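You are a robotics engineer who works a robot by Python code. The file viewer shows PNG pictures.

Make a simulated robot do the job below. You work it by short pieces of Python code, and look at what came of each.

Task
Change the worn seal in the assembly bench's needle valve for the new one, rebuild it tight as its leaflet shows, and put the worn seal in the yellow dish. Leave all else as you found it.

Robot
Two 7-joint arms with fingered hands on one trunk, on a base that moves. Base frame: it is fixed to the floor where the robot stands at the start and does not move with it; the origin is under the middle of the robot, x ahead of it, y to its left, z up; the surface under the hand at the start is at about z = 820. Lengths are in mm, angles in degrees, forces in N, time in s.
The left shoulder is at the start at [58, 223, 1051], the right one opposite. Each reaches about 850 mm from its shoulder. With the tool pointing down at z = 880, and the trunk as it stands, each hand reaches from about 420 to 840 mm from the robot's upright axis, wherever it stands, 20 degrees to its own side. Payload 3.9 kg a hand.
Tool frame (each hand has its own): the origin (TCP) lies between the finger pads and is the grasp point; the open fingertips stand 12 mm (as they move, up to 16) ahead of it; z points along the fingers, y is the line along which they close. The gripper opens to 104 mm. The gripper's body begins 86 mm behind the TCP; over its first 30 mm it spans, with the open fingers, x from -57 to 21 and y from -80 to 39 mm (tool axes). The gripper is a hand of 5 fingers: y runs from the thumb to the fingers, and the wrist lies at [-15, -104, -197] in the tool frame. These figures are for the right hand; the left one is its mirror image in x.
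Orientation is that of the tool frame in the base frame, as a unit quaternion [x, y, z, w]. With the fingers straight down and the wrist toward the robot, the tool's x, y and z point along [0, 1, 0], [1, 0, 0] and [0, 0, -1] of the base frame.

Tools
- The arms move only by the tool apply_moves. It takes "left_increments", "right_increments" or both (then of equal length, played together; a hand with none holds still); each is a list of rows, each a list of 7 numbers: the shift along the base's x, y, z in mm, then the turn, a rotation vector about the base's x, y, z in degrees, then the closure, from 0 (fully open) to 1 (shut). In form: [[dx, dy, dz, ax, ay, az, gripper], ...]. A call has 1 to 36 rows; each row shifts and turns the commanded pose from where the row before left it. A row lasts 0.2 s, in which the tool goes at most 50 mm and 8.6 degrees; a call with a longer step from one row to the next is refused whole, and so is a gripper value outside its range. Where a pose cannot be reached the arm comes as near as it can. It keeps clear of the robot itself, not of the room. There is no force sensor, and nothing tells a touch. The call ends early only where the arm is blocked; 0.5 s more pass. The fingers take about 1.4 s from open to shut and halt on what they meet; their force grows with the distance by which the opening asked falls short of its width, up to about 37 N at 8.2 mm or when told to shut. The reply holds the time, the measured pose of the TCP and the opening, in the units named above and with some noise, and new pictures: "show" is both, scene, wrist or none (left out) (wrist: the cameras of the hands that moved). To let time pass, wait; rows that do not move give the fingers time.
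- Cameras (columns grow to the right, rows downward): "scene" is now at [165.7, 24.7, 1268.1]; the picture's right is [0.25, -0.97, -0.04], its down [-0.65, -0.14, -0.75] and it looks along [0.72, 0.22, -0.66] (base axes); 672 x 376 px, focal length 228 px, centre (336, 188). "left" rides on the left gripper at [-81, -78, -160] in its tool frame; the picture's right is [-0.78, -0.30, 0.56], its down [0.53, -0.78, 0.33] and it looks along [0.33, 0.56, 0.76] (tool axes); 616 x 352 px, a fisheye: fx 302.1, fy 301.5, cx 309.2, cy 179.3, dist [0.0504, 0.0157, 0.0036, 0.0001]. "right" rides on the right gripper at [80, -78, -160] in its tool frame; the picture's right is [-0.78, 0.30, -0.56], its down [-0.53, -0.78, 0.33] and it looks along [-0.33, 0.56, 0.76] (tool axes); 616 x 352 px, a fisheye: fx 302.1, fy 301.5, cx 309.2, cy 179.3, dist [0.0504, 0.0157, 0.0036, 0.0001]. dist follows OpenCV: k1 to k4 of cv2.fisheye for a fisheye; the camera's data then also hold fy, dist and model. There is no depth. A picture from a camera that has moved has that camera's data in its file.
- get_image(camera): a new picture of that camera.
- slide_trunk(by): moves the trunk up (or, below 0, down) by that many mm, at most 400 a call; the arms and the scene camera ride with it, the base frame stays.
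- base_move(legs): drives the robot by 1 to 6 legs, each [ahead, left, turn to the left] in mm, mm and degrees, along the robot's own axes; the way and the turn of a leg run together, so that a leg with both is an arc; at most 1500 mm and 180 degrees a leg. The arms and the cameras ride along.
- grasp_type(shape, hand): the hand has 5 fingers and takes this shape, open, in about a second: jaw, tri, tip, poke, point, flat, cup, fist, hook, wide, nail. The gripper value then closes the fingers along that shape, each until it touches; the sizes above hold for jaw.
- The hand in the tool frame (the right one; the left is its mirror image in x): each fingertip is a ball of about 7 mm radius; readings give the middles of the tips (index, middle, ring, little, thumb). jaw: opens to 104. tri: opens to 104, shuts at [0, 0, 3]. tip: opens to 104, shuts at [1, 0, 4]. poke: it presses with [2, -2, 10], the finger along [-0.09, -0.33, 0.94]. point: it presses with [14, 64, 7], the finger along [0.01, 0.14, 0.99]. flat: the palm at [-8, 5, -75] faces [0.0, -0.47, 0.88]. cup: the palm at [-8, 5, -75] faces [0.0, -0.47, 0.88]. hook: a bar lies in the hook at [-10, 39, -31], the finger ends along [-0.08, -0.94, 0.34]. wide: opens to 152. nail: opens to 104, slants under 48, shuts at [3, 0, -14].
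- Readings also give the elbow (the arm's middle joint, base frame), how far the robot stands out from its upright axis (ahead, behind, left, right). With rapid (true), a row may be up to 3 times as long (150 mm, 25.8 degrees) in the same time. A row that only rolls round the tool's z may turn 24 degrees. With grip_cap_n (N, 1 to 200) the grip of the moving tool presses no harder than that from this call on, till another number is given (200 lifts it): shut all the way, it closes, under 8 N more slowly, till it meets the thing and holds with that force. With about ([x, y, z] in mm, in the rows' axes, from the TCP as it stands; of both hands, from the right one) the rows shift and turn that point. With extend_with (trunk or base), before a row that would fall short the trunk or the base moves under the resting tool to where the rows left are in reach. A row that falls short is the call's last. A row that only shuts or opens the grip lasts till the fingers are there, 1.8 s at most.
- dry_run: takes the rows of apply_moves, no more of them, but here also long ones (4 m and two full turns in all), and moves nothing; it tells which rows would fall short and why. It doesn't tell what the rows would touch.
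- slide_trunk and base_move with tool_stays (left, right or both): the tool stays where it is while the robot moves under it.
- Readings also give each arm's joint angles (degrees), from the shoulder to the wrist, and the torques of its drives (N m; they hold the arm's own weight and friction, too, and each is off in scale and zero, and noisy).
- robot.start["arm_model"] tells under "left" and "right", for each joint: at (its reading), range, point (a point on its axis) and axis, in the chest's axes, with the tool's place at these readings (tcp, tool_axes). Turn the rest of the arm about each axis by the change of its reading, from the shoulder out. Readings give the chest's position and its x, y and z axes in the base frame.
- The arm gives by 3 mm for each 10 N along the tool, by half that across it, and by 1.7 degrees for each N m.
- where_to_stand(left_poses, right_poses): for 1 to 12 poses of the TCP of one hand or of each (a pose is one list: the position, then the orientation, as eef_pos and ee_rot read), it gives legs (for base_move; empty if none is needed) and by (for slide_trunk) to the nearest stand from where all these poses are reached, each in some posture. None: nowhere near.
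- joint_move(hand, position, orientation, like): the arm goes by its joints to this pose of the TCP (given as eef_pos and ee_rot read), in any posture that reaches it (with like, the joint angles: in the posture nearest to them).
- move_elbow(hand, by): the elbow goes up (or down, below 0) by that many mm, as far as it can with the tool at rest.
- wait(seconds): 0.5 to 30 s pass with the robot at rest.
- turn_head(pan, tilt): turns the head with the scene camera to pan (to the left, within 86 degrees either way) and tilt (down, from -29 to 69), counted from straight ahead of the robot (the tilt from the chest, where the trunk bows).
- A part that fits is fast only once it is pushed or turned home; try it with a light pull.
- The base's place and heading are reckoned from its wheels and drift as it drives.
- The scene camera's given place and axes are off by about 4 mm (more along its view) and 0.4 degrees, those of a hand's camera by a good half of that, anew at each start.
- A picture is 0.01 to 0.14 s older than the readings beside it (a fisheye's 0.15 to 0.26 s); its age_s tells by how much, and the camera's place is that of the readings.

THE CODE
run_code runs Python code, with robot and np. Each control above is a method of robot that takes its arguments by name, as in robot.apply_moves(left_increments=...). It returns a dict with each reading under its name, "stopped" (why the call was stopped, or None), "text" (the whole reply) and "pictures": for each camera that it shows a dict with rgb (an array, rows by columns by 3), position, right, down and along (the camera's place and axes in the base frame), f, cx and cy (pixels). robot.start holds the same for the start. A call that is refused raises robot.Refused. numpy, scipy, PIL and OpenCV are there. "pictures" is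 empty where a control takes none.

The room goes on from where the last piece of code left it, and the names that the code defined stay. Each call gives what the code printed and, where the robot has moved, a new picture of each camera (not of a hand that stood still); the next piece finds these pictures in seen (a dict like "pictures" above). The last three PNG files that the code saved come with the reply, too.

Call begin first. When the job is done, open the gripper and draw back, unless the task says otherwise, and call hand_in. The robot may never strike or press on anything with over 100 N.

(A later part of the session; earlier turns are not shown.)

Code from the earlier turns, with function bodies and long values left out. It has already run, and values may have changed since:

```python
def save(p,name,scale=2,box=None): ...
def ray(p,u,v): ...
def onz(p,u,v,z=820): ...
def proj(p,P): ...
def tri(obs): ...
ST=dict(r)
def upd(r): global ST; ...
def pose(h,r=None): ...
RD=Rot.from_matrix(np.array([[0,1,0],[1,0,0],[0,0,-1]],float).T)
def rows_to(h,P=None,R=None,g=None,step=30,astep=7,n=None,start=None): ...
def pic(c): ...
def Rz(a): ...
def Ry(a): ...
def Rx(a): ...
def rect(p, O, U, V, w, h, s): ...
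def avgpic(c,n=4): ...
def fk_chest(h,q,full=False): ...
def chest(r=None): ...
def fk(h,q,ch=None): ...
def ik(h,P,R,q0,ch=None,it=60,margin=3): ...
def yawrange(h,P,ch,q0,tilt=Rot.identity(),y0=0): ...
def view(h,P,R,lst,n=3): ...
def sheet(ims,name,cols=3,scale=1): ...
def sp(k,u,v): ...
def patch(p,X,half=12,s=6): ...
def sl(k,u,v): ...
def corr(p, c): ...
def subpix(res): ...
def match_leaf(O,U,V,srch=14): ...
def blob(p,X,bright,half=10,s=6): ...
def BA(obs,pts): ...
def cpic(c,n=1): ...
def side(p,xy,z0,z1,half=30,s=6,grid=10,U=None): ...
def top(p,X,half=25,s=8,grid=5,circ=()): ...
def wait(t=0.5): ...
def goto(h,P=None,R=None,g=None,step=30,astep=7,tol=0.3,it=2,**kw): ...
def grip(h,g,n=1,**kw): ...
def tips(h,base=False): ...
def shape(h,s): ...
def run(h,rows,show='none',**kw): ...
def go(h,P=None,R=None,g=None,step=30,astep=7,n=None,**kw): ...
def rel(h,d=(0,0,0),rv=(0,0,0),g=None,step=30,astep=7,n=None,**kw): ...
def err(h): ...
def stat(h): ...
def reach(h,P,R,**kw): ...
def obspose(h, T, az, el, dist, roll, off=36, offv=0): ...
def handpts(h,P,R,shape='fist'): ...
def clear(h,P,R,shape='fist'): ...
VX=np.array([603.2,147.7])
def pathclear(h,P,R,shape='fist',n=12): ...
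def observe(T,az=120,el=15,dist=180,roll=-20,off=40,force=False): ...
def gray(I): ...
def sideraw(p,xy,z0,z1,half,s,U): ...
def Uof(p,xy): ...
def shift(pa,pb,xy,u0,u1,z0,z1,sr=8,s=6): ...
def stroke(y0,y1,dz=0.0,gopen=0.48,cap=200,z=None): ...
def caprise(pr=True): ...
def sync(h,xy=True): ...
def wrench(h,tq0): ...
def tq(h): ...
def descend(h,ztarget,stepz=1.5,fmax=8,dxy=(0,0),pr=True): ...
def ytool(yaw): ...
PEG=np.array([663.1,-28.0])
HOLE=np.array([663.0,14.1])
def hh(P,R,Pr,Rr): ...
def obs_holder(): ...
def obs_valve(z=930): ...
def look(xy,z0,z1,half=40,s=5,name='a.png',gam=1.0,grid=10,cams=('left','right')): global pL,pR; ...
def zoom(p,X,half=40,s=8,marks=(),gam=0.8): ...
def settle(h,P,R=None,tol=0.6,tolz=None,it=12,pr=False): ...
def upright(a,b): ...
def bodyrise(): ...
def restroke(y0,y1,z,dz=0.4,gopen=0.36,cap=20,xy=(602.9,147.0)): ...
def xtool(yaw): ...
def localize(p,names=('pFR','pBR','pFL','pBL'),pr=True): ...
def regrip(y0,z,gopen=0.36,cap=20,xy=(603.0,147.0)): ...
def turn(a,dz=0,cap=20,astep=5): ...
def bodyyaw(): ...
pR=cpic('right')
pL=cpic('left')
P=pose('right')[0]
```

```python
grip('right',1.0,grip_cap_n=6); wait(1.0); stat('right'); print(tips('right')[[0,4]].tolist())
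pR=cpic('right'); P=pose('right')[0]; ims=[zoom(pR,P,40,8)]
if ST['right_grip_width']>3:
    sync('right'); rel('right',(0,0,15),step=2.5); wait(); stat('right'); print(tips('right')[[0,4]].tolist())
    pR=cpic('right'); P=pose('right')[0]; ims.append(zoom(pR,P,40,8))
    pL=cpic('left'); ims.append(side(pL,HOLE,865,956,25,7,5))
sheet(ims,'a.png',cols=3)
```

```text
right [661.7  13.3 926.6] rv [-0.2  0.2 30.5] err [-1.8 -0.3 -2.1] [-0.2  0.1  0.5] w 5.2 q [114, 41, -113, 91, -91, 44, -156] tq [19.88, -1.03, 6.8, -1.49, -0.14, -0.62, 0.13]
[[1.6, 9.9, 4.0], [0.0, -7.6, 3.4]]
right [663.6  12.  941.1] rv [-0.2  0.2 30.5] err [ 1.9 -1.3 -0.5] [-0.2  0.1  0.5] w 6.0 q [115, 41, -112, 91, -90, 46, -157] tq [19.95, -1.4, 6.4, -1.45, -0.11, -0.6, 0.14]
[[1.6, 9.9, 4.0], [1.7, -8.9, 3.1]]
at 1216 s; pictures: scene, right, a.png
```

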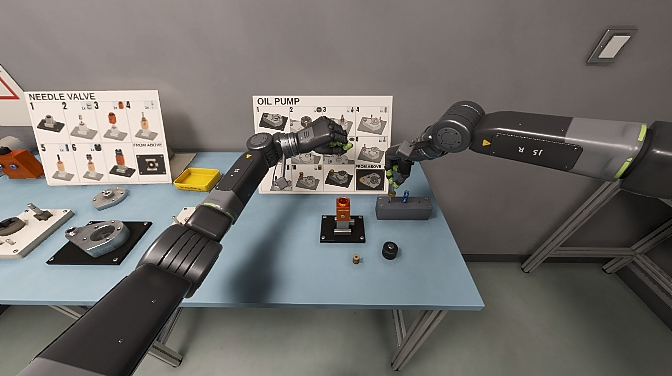

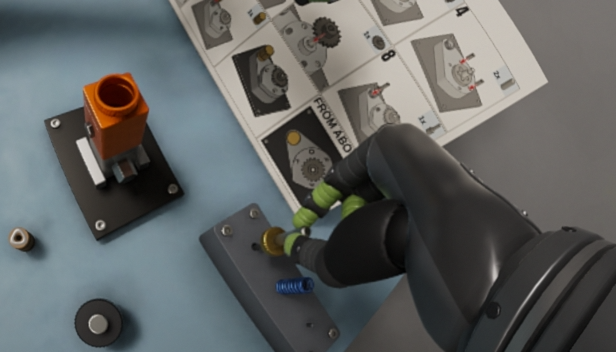

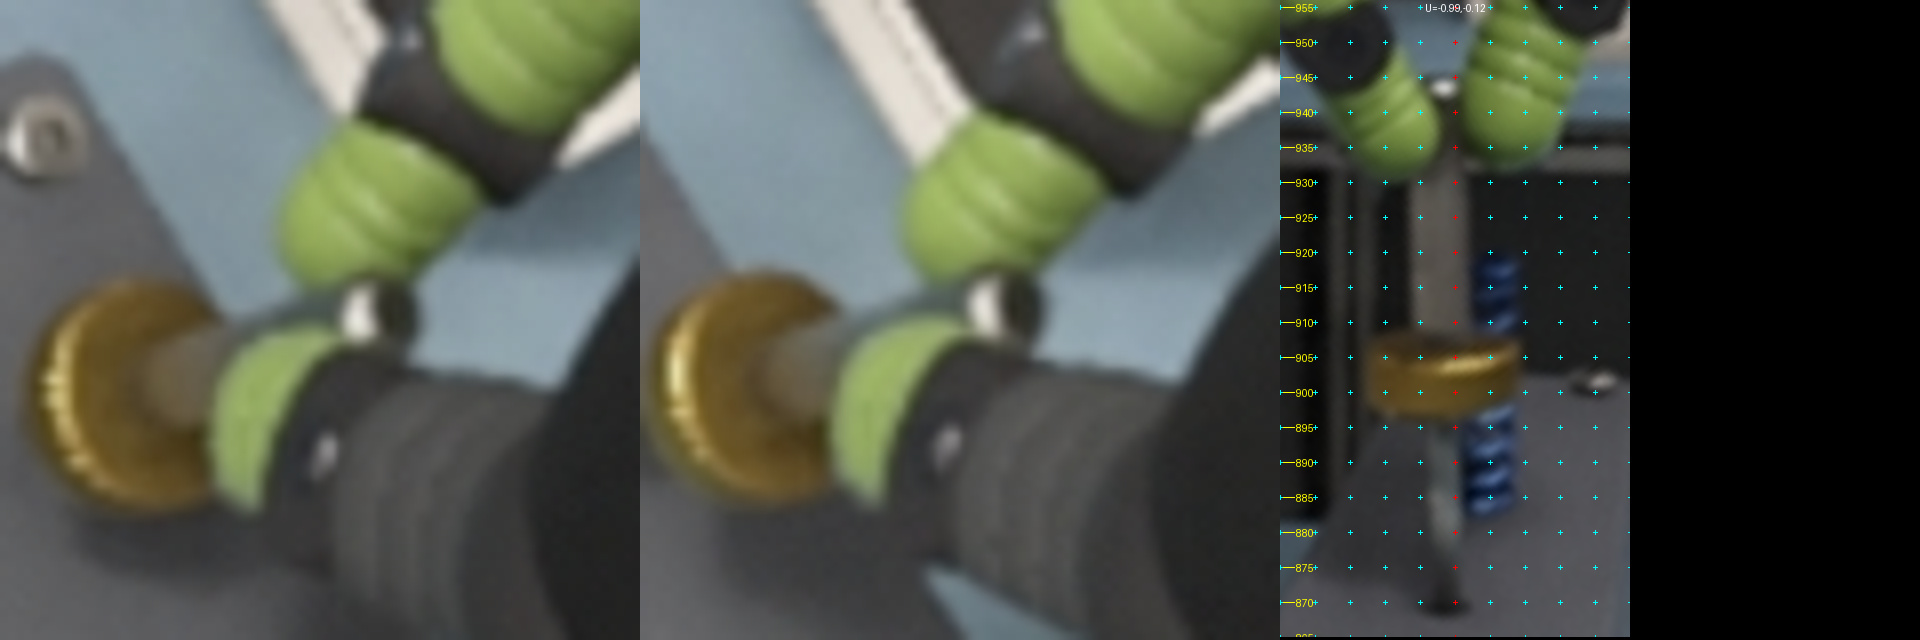

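```python
rel('right',(-0.8,0.6,42),step=3); wait(); stat('right')
obs_valve(950)
rel('right',(0,0,80),step=10)
go('right',[603.5,147.5,1060],step=10); go('right',[603.5,147.5,1042],step=5); wait(); sync('right'); stat('right')
look(VX,910,1045,25,7,grid=5)
```

```text
right [662.1  12.2 984.1] rv [-0.2  0.2 30.5] err [ 1.2 -1.7  0.5] [-0.2  0.1  0.5] w 5.7 q [118, 41, -109, 90, -86, 51, -159] tq [19.55, -1.42, 6.79, -1.76, -0.12, -0.55, 0.1]
obs [698. 237. 959.] {'table': 91, 'leaf': 38, 'axis': 72} True
right [ 604.1  145.4 1043.6] rv [-0.2  0.2 30.5] err [0. 0. 0.] [-0.2  0.1  0.5] w 5.7 q [126, 26, -107, 95, -87, 56, -138] tq [19.12, 0.8, 5.98, -2.45, -0.36, -0.45, 0.12]
at 1232 s; pictures: scene, right, left, a.png
```

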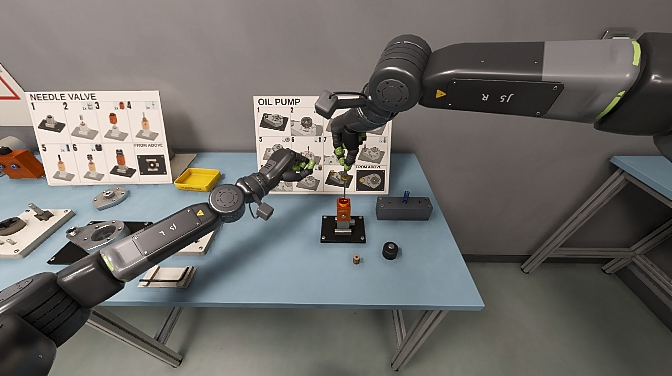

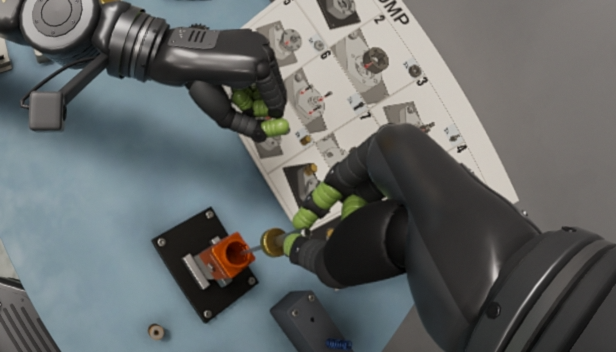

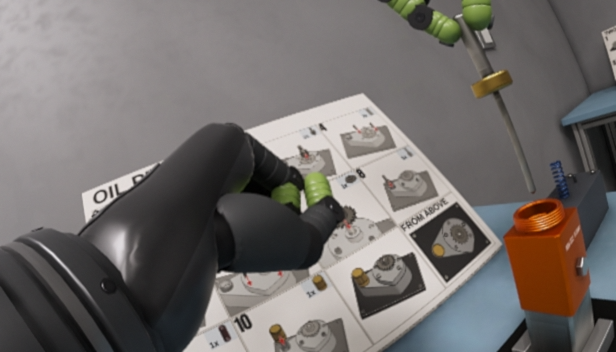

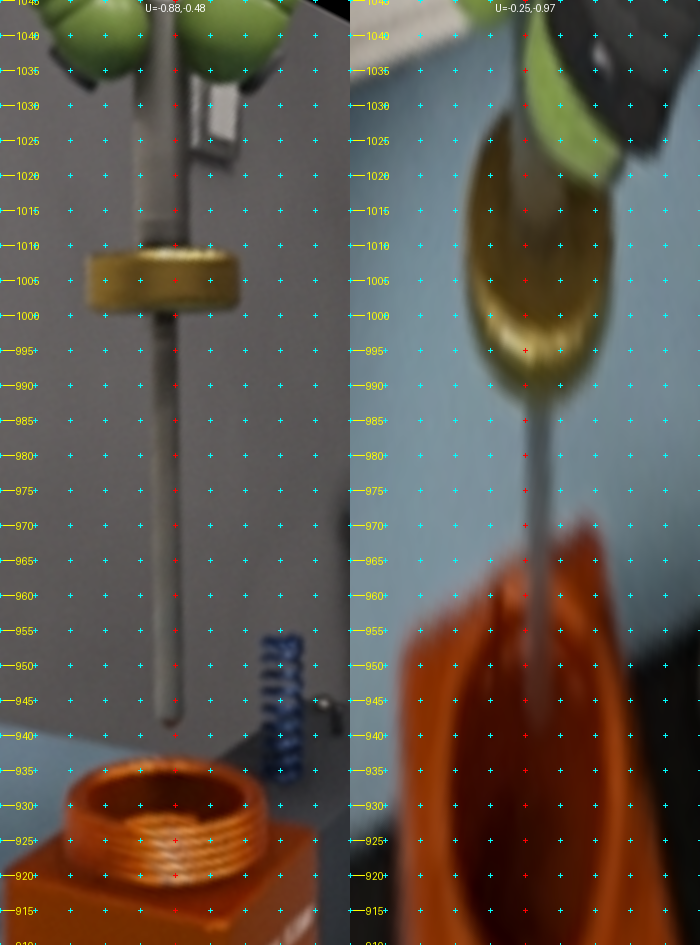

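```python
rel('right',(0.5,0.3,-37),step=4); wait(); stat('right')
look(VX,910,1015,20,9,grid=5)
```

```text
right [ 605.6  145.9 1006.7] rv [-0.2  0.2 30.5] err [1.  0.2 0.1] [-0.2  0.1  0.5] w 6.4 q [124, 26, -109, 97, -92, 53, -134] tq [19.75, 0.85, 6.66, -2.55, -0.32, -0.47, 0.12]
at 1234 s; pictures: scene, right, a.png
```

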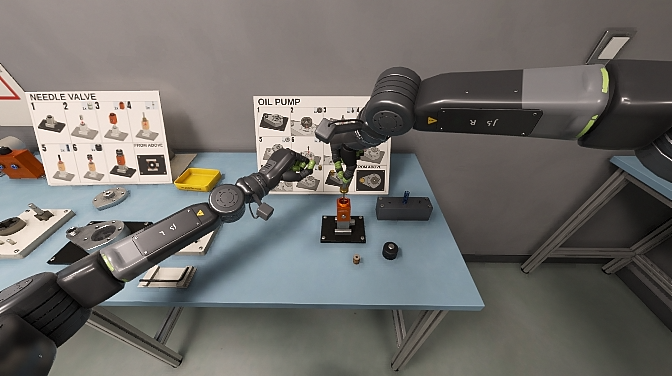

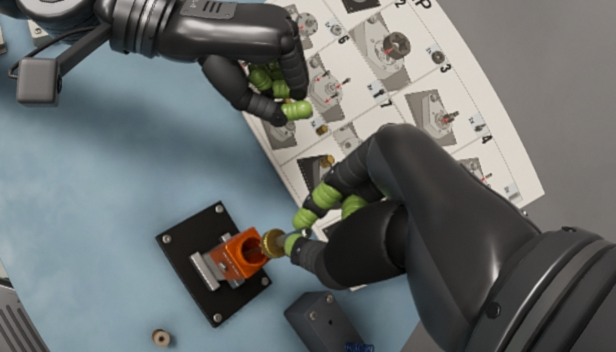

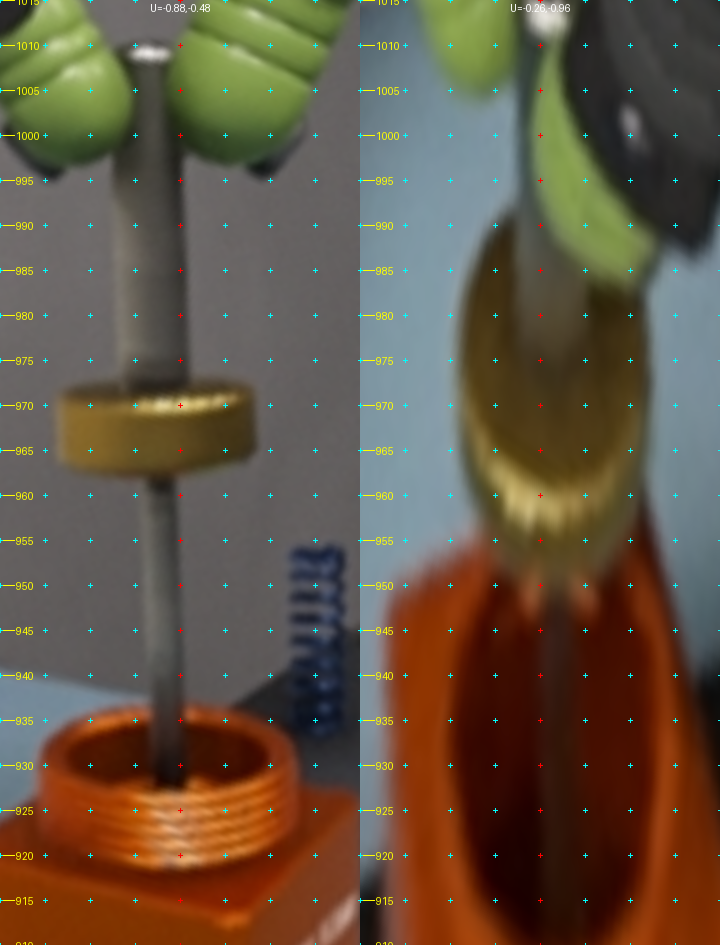

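```python
rv=upright(-0.0387,-0.002).as_rotvec(degrees=True); print(rv)
rel('right',(-3.1,0.4,0),rv=rv,n=3); wait(); stat('right')
look(VX,910,1015,20,9,grid=5)
```

```text
[ 0.11 -2.22  0.  ]
right [ 603.1  146.  1005.8] rv [-0.2 -2.  30.5] err [ 1.6 -0.1 -0.8] [0.2 0.3 0.5] w 5.1 q [126, 27, -111, 100, -94, 51, -131] tq [18.24, -0.03, 6.37, -2.32, -0.36, -0.43, 0.09]
at 1236 s; pictures: scene, a.png
```

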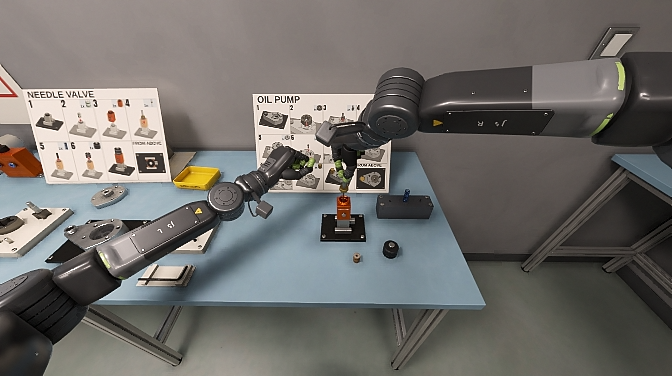

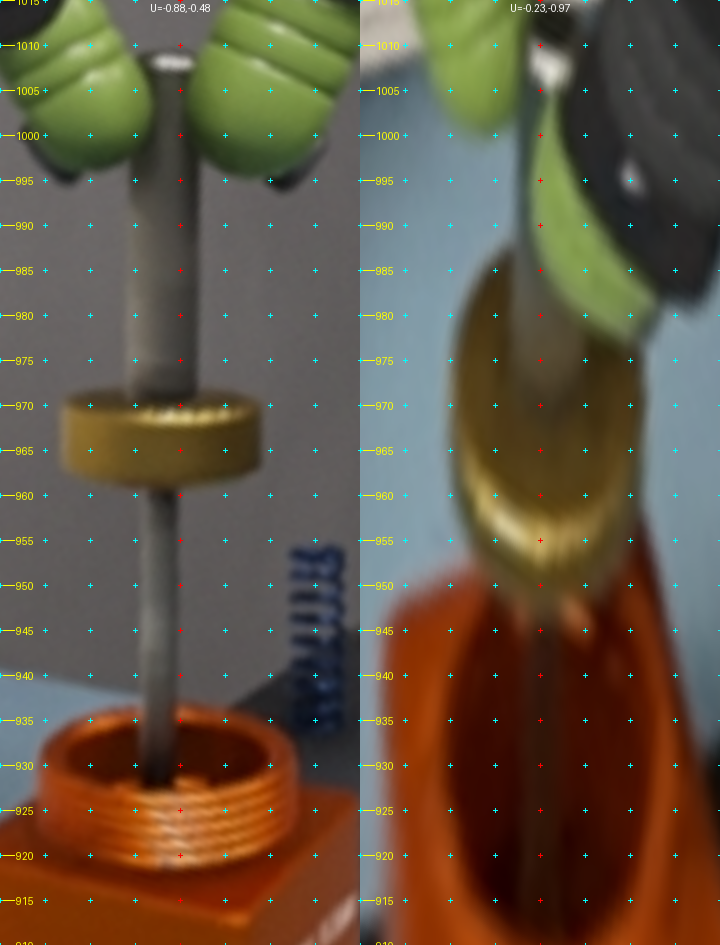

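```python
rel('right',(-1.0,-1.2,0),n=1); wait(); stat('right')
look(VX,910,1015,20,9,grid=5)
```

```text
right [ 601.8  145.5 1006.3] rv [-0.2 -2.  30.5] err [ 1.3  0.6 -0.3] [0.2 0.3 0.5] w 5.1 q [126, 27, -111, 100, -94, 51, -131] tq [18.59, 0.92, 7.01, -2.75, -0.37, -0.41, 0.11]
at 1237 s; pictures: scene, a.png
```

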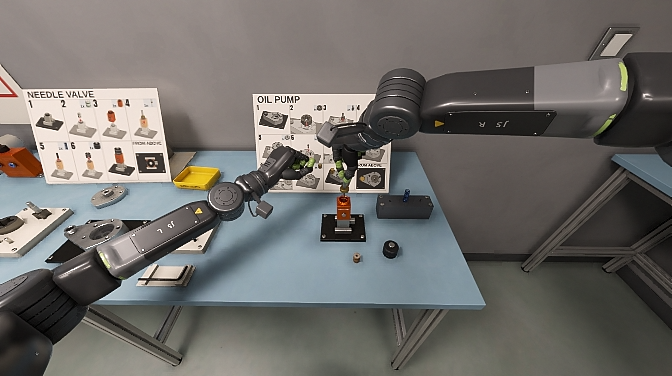

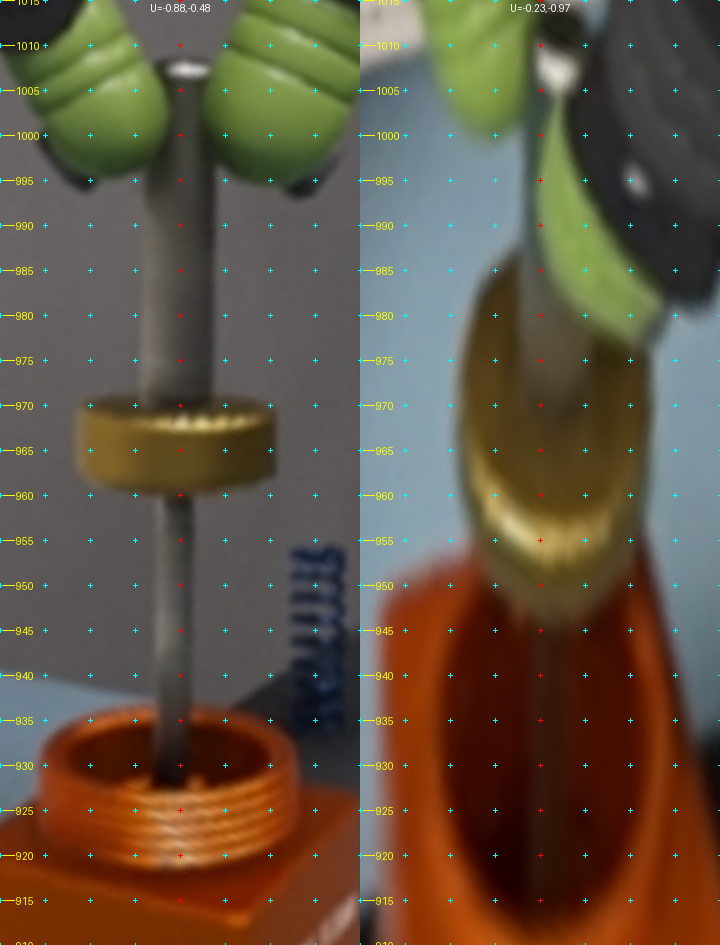

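```python
descend('right',986,stepz=2,fmax=3.0); wait(); stat('right')
look(VX,910,1015,20,9,grid=5)
```

```text
[ 601.1  145.3 1004. ] err [ 0.6  0.4 -0.6] F [-1.5 -0.8  2.1]
[ 602.   145.  1002.8] err [1.5 0.1 0.2] F [-0.9 -0.3  1.2]
[ 601.   145.7 1001.6] err [0.5 0.8 1. ] F [-1.3 -0.6  1.6]
[601.2 145.5 998.6] err [0.7 0.6 0. ] F [-1.4 -0.8  2. ]
[601.4 145.1 997.7] err [0.9 0.2 1.1] F [-0.7 -0.2  1.2]
[601.5 146.6 994.3] err [ 1.   1.7 -0.3] F [-2.  -1.8  3.3]
contact
right [600.  146.8 994.2] rv [-0.2 -1.8 30.5] err [-0.5  1.9 -0.4] [0.2 0.5 0.5] w 5.1 q [125, 27, -112, 101, -96, 50, -130] tq [19.12, 1.12, 6.02, -2.27, -0.39, -0.47, 0.1]
at 1241 s; pictures: scene, right, a.png
```

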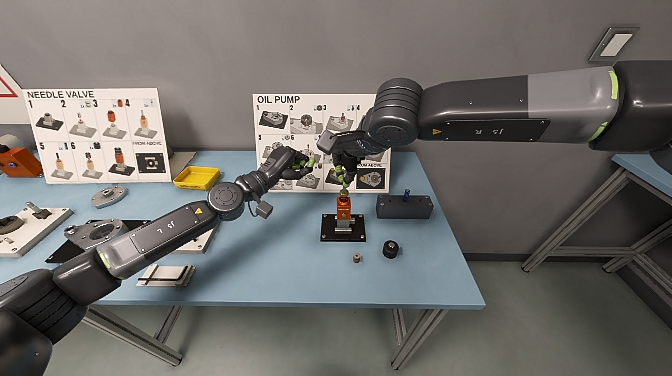

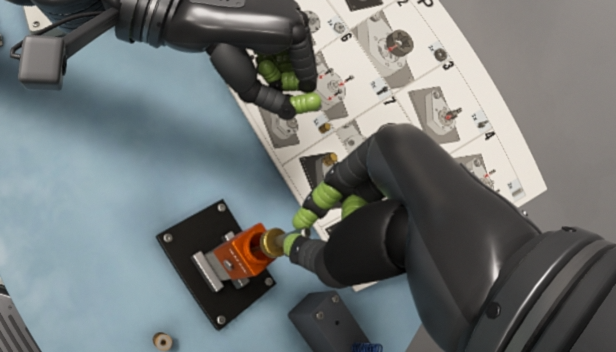

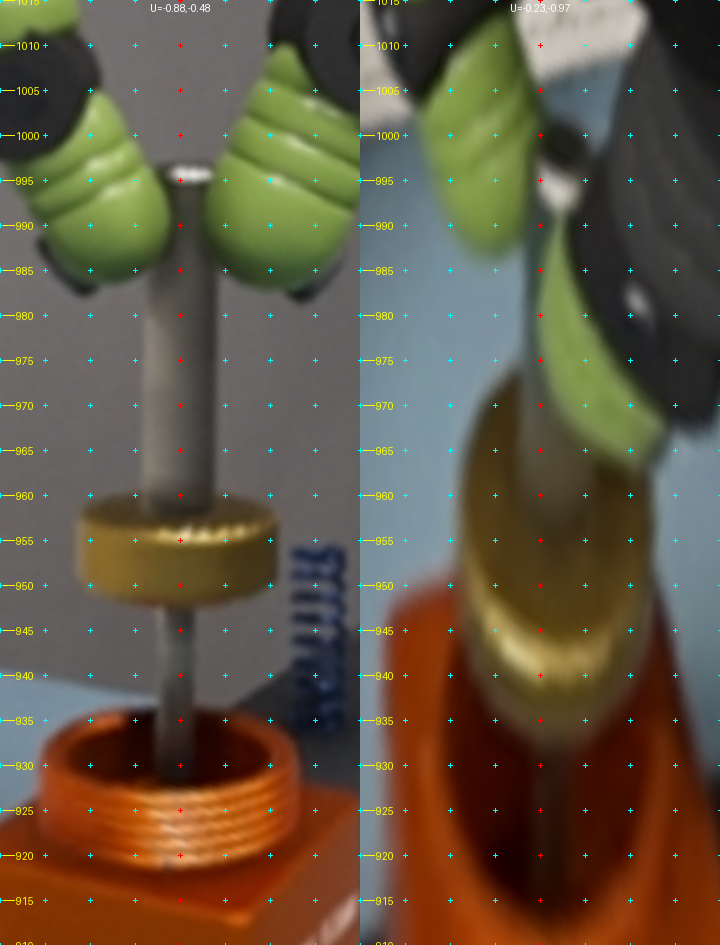

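```python
rel('right',(0.9,0.3,0),n=1); wait()
descend('right',980,stepz=2,fmax=4.0); wait(); stat('right')
look(VX,910,1015,20,9,grid=5)
```

```text
[602.9 146.8 992.2] err [ 1.5  1.6 -0.4] F [-0.8 -0.1  1.3]
[603.8 146.4 990.1] err [ 2.4  1.2 -0.5] F [-0.1 -0.3  0.7]
[603.2 146.9 988.4] err [ 1.8  1.7 -0.2] F [ 0.  -0.2  0.5]
[602.  146.4 985.5] err [ 0.6  1.2 -1.1] F [ 0.6 -0.2  0.1]
[601.7 147.3 983.6] err [ 0.3  2.1 -1. ] F [-0.3 -0.3  0.9]
[601.8 146.6 982.6] err [0.4 1.4 0. ] F [-0.3 -0.6  1.1]
[603.7 146.8 978.8] err [ 2.3  1.6 -1.8] F [-0.  -0.5  0.9]
[604.  146.1 976.7] err [ 2.6  0.9 -1.9] F [0.4 0.3 0. ]
right [603.9 146.1 976.7] rv [-0.2 -1.8 30.5] err [ 2.5  0.9 -1.9] [0.2 0.5 0.5] w 5.4 q [123, 27, -113, 101, -98, 49, -128] tq [18.75, 0.75, 6.38, -2.5, -0.41, -0.45, 0.11]
at 1247 s; pictures: scene, right, a.png
```

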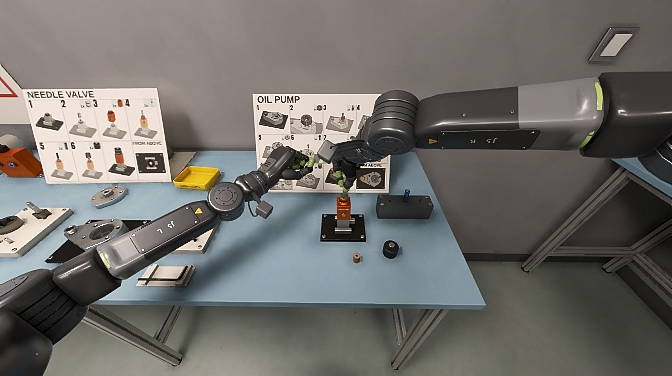

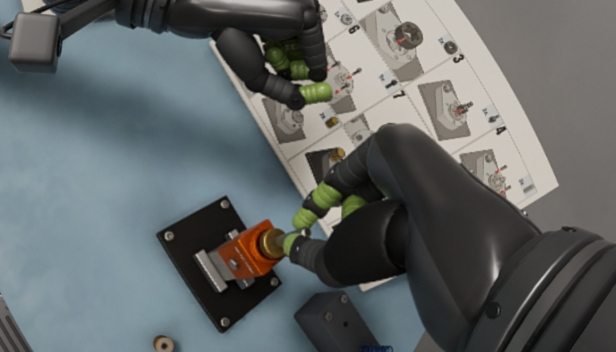

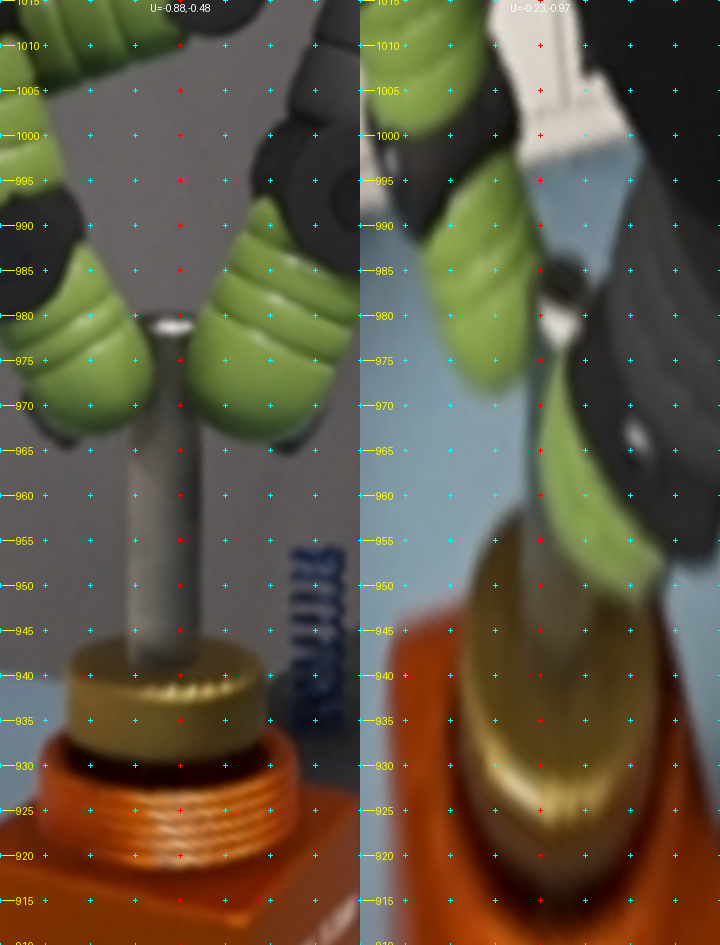

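```python
descend('right',947.5,stepz=2.5,fmax=4.5); wait(); stat('right')
look(VX,910,985,25,9,grid=5)
```

```text
[602.7 146.5 976.2] err [1.3 1.3 0.1] F [-0.1 -0.2  0.3]
[603.1 146.2 972. ] err [ 1.7  1.  -1.6] F [-0.2  0.   0.3]
[603.4 147.3 969.4] err [ 2.   2.1 -1.7] F [-0.9  0.5  0.5]
[603.1 148.6 966.4] err [ 1.7  3.4 -2.2] F [-1.1  0.7  1.5]
[603.4 146.6 966.1] err [2.  1.4 0. ] F [-0.3  0.8  1.1]
[602.1 146.3 963.7] err [0.7 1.1 0.1] F [-1.1  0.2  2.3]
[602.3 146.6 959.4] err [ 0.9  1.4 -1.7] F [-0.6  0.8  1.1]
[602.4 147.  957.3] err [ 1.   1.8 -1.3] F [0.2 0.4 0.7]
[602.  146.4 955.2] err [ 0.6  1.2 -0.9] F [0.  0.9 0.6]
[602.4 147.4 953.2] err [ 1.   2.2 -0.4] F [-2.1  0.6  2.6]
[602.7 146.3 951.2] err [1.3 1.1 0.1] F [-0.6  1.4  0.8]
[603.1 146.6 949. ] err [1.7 1.4 0.4] F [0.2 1.4 0.5]
right [603.1 146.6 949. ] rv [-0.2 -2.  30.4] err [1.7 1.4 0.4] [0.2 0.3 0.4] w 6.1 q [120, 27, -114, 102, -103, 47, -125] tq [19.1, 1.94, 6.0, -2.42, -0.54, -0.05, 0.06]
at 1253 s; pictures: scene, right, a.png
```

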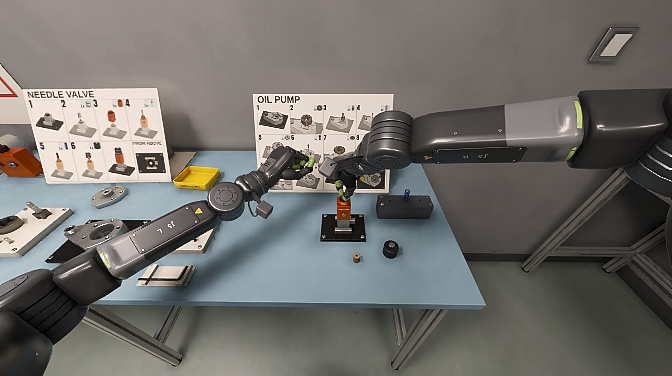

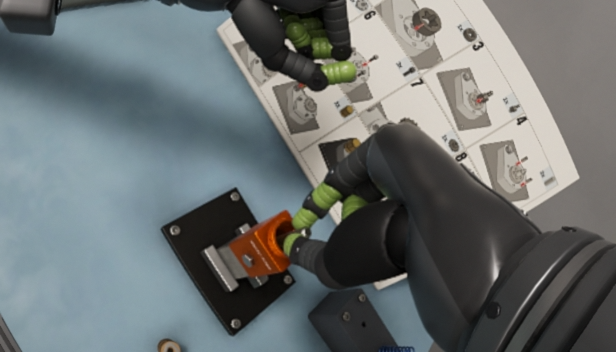

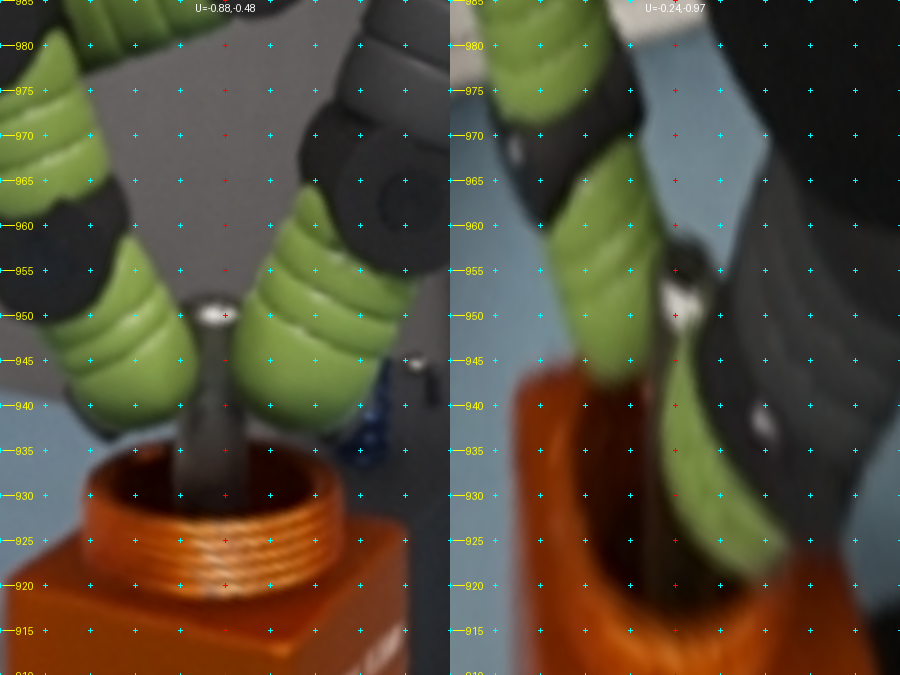

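```python
descend('right',945.3,stepz=1.3,fmax=4.0); wait()
grip('right',0.8); wait(); rel('right',(0,0,25),step=6); wait(); sync('right')
look(VX,910,985,25,9,grid=5)
```

```text
[602.5 145.6 947.7] err [1.1 0.4 0.4] F [ 0.3 -0.3  0.5]
[602.6 146.4 946.4] err [1.2 1.2 0.4] F [ 0.4 -0.1  0.3]
[602.6 146.7 946.4] err [1.2 1.5 1.7] F [-1.6 -1.1  2.8]
at 1260 s; pictures: scene, right, a.png
```

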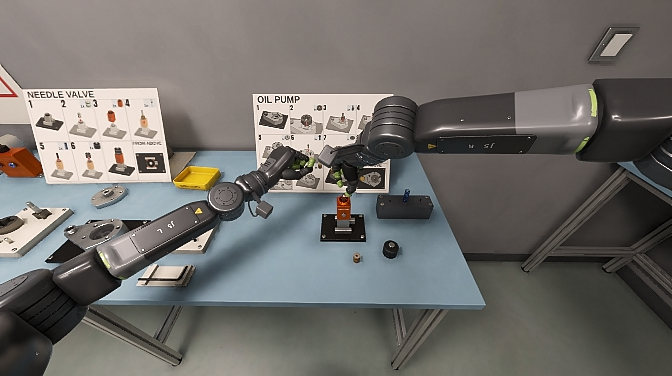

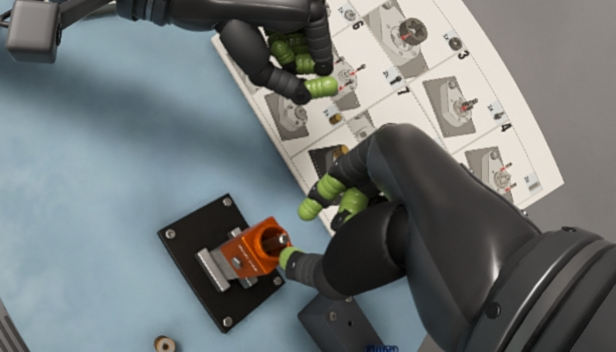

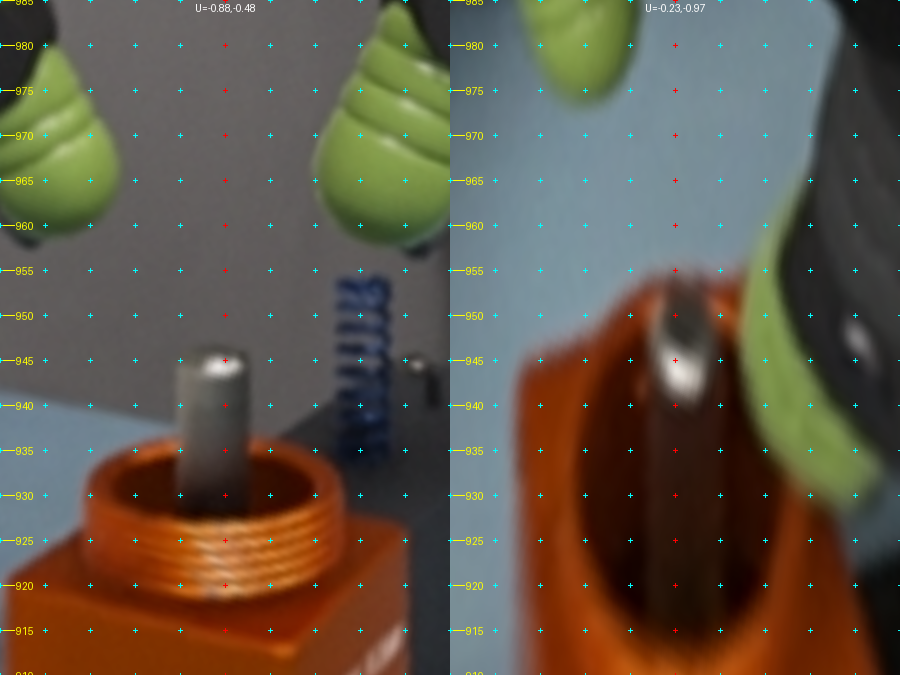

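```python
go('right',[603,147,1000],step=12); go('right',[640,20,1000],Rz(25)*RD,step=20); shape('right','tri'); grip('right',0.74)
go('right',[665,-27.5,960],Rz(25)*RD,step=15); obs_holder()
go('right',[665,-27.5,925],step=8); wait(); sync('right')
settle('right',[665,-27.5,912.5],tol=0.7,tolz=1.0,it=6); stat('right')
pR=cpic('right'); pL=cpic('left'); P=pose('right')[0]
sheet([zoom(pR,P,45,8),side(pL,PEG,865,945,30,9,5)],'a.png',cols=2)
```

```text
obs [ 744.  131. 1010.] {'table': 91, 'leaf': 38, 'axis': 72} True
settle left [ 0.4 -0.2 -0.7]
right [664.6 -27.3 913.2] rv [ 0.   0.  25.6] err [0.6 0.4 0.1] [ 0.  -0.   0.6] w 26.3 q [114, 45, -116, 92, -94, 42, -153] tq [19.18, -1.11, 6.69, -1.37, -0.1, -0.55, 0.01]
at 1279 s; pictures: scene, right, left, a.png
```

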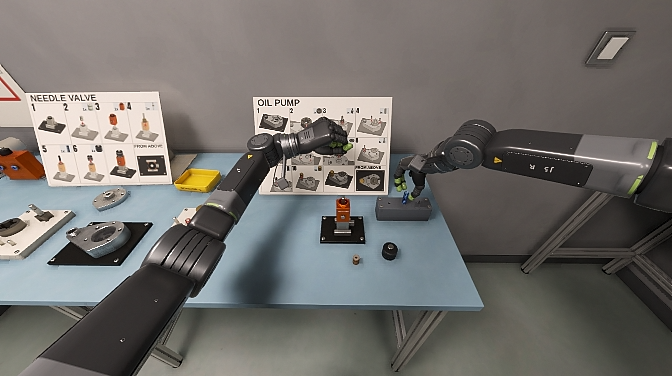

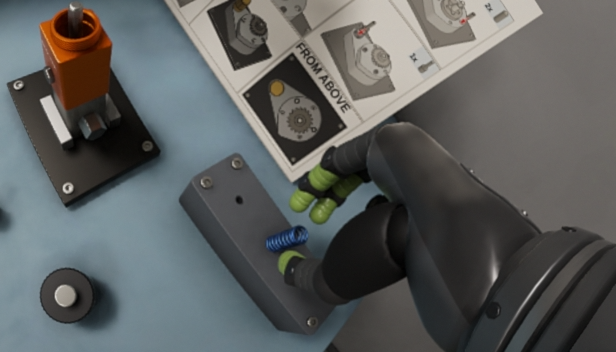

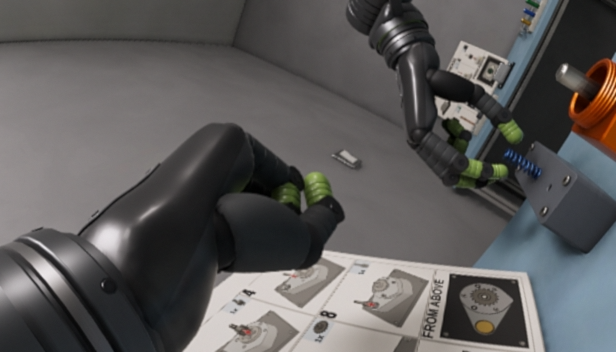

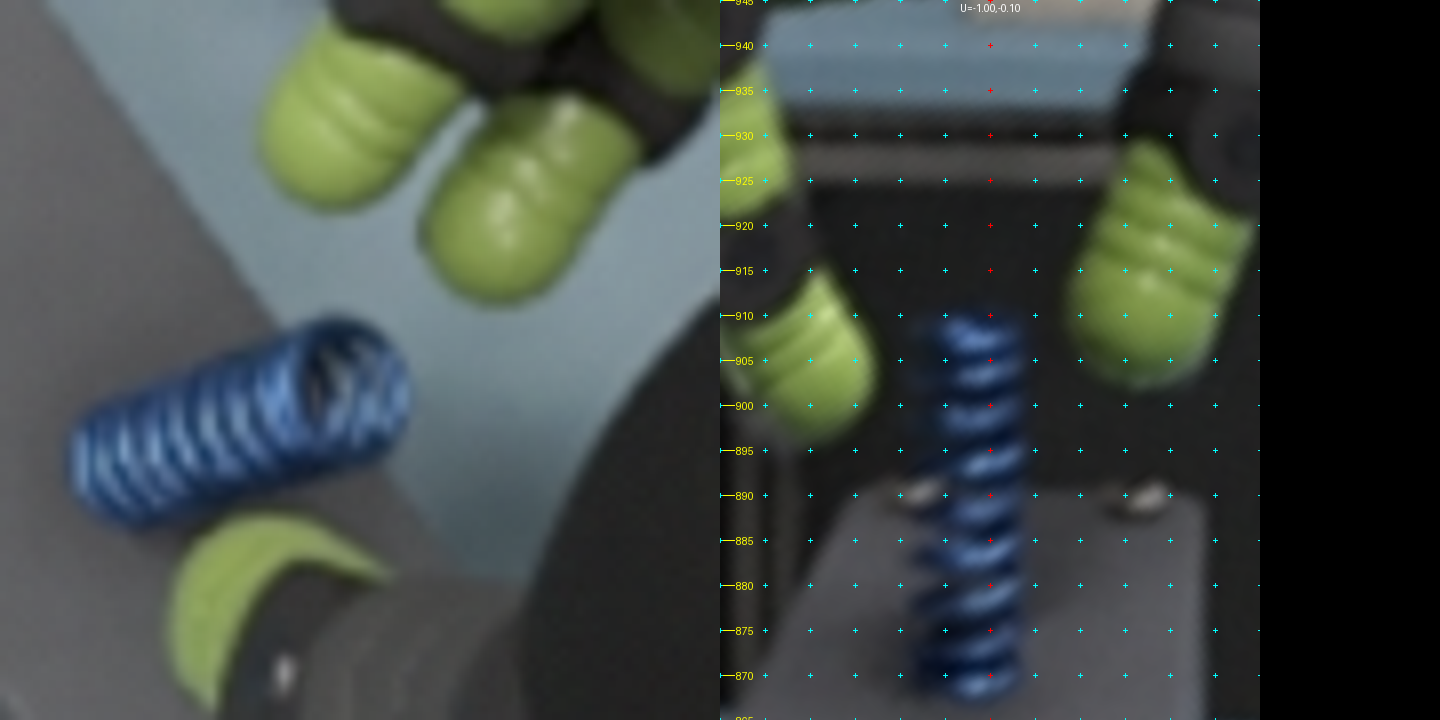

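```python
grip('right',0.79)
settle('right',[664.6,-27.3,909],tol=0.8,tolz=0.8,it=6); stat('right')
grip('right',1.0,grip_cap_n=6); wait(1.0); stat('right'); print(tips('right')[[0,1,4]].tolist())
look(PEG,860,935,25,8,gam=0.7,grid=5,name='a.png')
sync('right'); rel('right',(0,0,18),step=3); wait(); stat('right')
look(PEG,865,940,25,8,gam=0.7,grid=5,name='b.png')
```

```text
settle left [-0.8  0.8 -0.1]
right [665.4 -28.1 909.1] rv [ 0.   0.  25.6] err [ 0.5 -0.8 -0.8] [ 0.  -0.   0.6] w 21.7 q [114, 45, -116, 92, -94, 42, -153] tq [19.16, -0.8, 6.29, -1.48, -0.24, -0.49, 0.15]
right [665.2 -28.1 909.3] rv [ 0.   0.  25.6] err [ 0.3 -0.8 -0.6] [ 0.  -0.   0.6] w 3.3 q [114, 45, -116, 92, -94, 42, -153] tq [18.91, -0.96, 6.25, -1.23, -0.09, -0.46, 0.06]
[[8.7, 10.0, 4.4], [-9.1, 9.6, 4.2], [0.2, -11.4, 4.0]]
right [665.3 -26.6 929.5] rv [ 0.   0.  25.6] err [0.1 1.5 2.2] [ 0.  -0.   0.6] w 5.2 q [115, 45, -115, 92, -92, 44, -154] tq [18.46, -1.7, 6.58, -1.43, -0.09, -0.62, 0.19]
at 1290 s; pictures: scene, right, a.png, b.png
```

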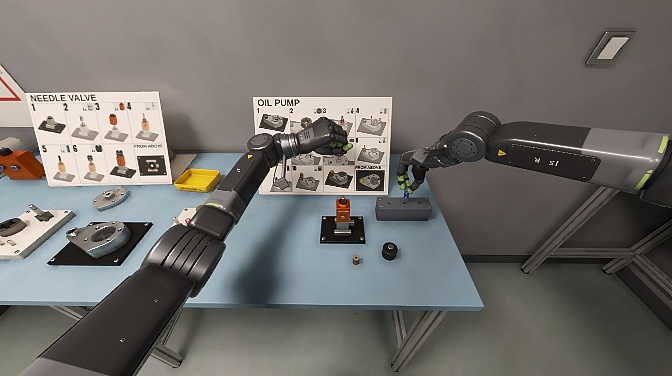

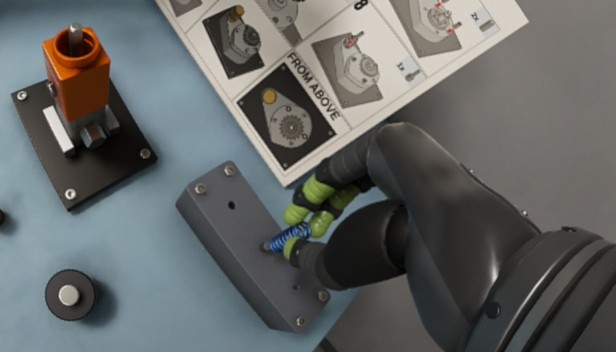

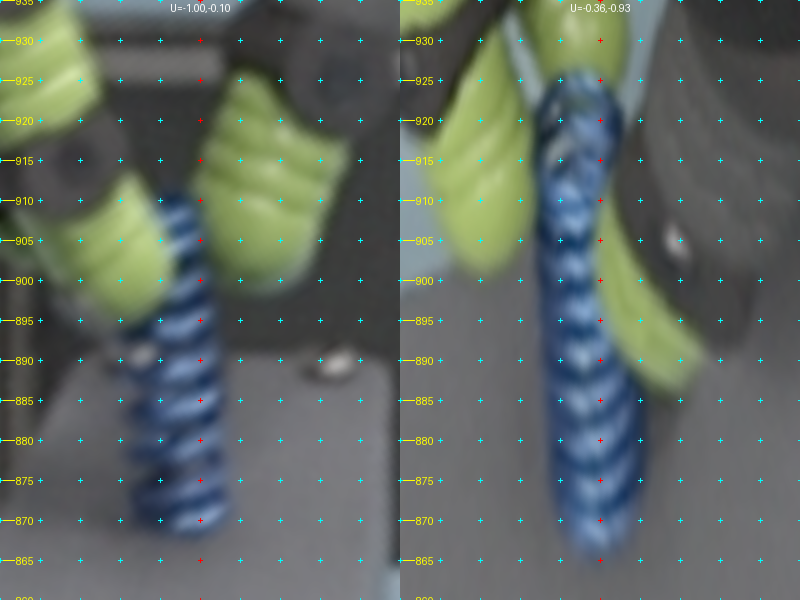

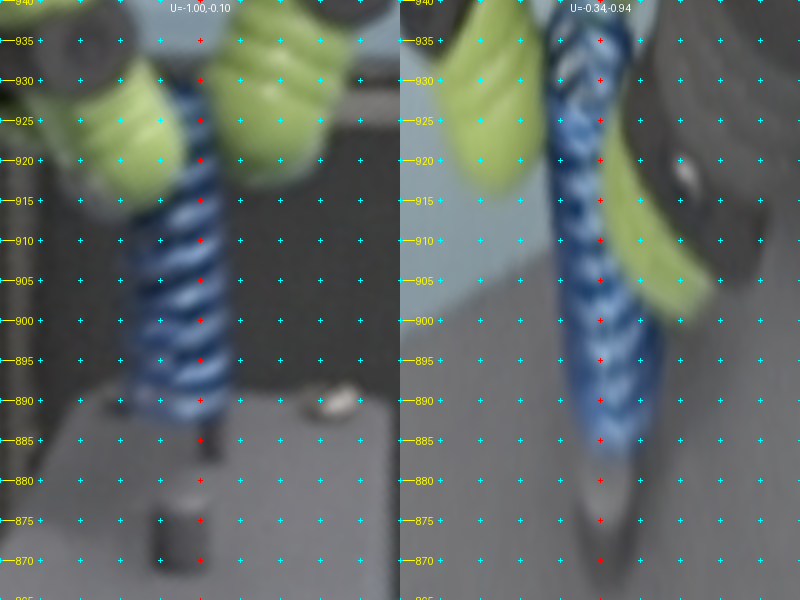

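```python
rel('right',(0,0,30),step=8); obs_valve(945)
rel('right',(0,0,50),step=10)
go('right',[603.5,147.5,1010],Rz(32)*RD,step=12); go('right',[603.5,147.5,992],step=5); wait(); sync('right'); stat('right')
look(VX,920,1005,20,11,grid=5,gam=0.8)
```

```text
obs [698. 237. 954.] {'table': 86, 'leaf': 38, 'axis': 72} True
right [604.  148.2 991.5] rv [ 0.1 -0.1 32.6] err [0. 0. 0.] [ 0.1 -0.1  0.6] w 5.0 q [123, 27, -111, 98, -92, 50, -135] tq [18.67, 0.66, 6.5, -2.05, -0.28, -0.51, 0.11]
at 1302 s; pictures: scene, right, left, a.png
```

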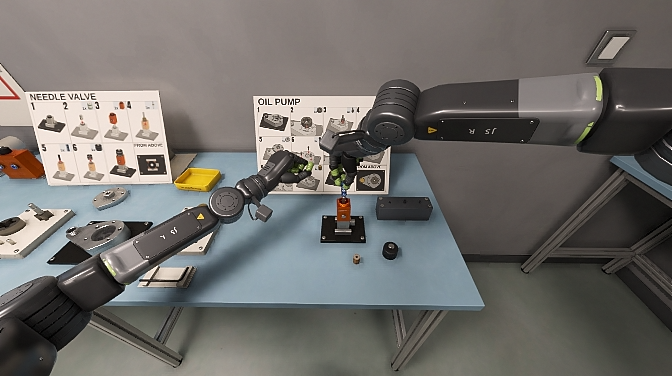

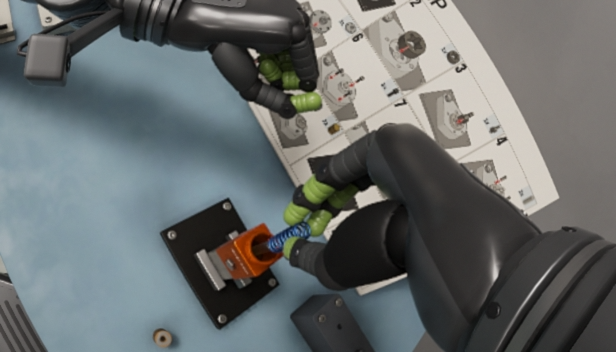

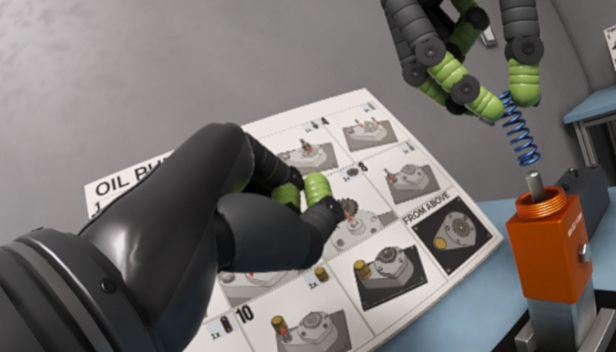

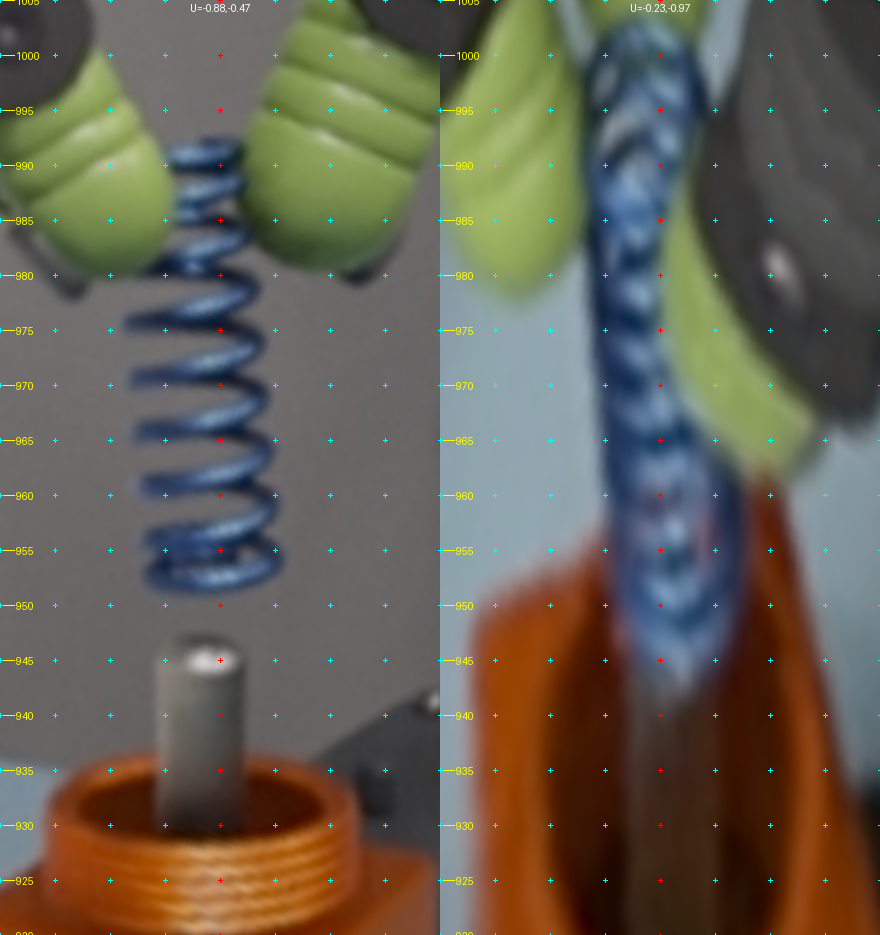

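```python
rv=upright(-0.0583,-0.0759).as_rotvec(degrees=True); print(rv)
rel('right',(-1.0,-2.75,-2),rv=rv,n=3); wait(); stat('right')
look(VX,920,1005,20,11,grid=5,gam=0.8)
```

```text
[ 4.33 -3.33  0.  ]
right [602.7 146.8 990.4] rv [ 3.4 -4.4 32.5] err [-0.3  1.3  0.9] [0.  0.1 0.6] w 5.0 q [122, 30, -112, 102, -99, 45, -130] tq [18.59, 0.64, 6.37, -2.56, -0.28, -0.43, 0.08]
at 1304 s; pictures: scene, right, a.png
```

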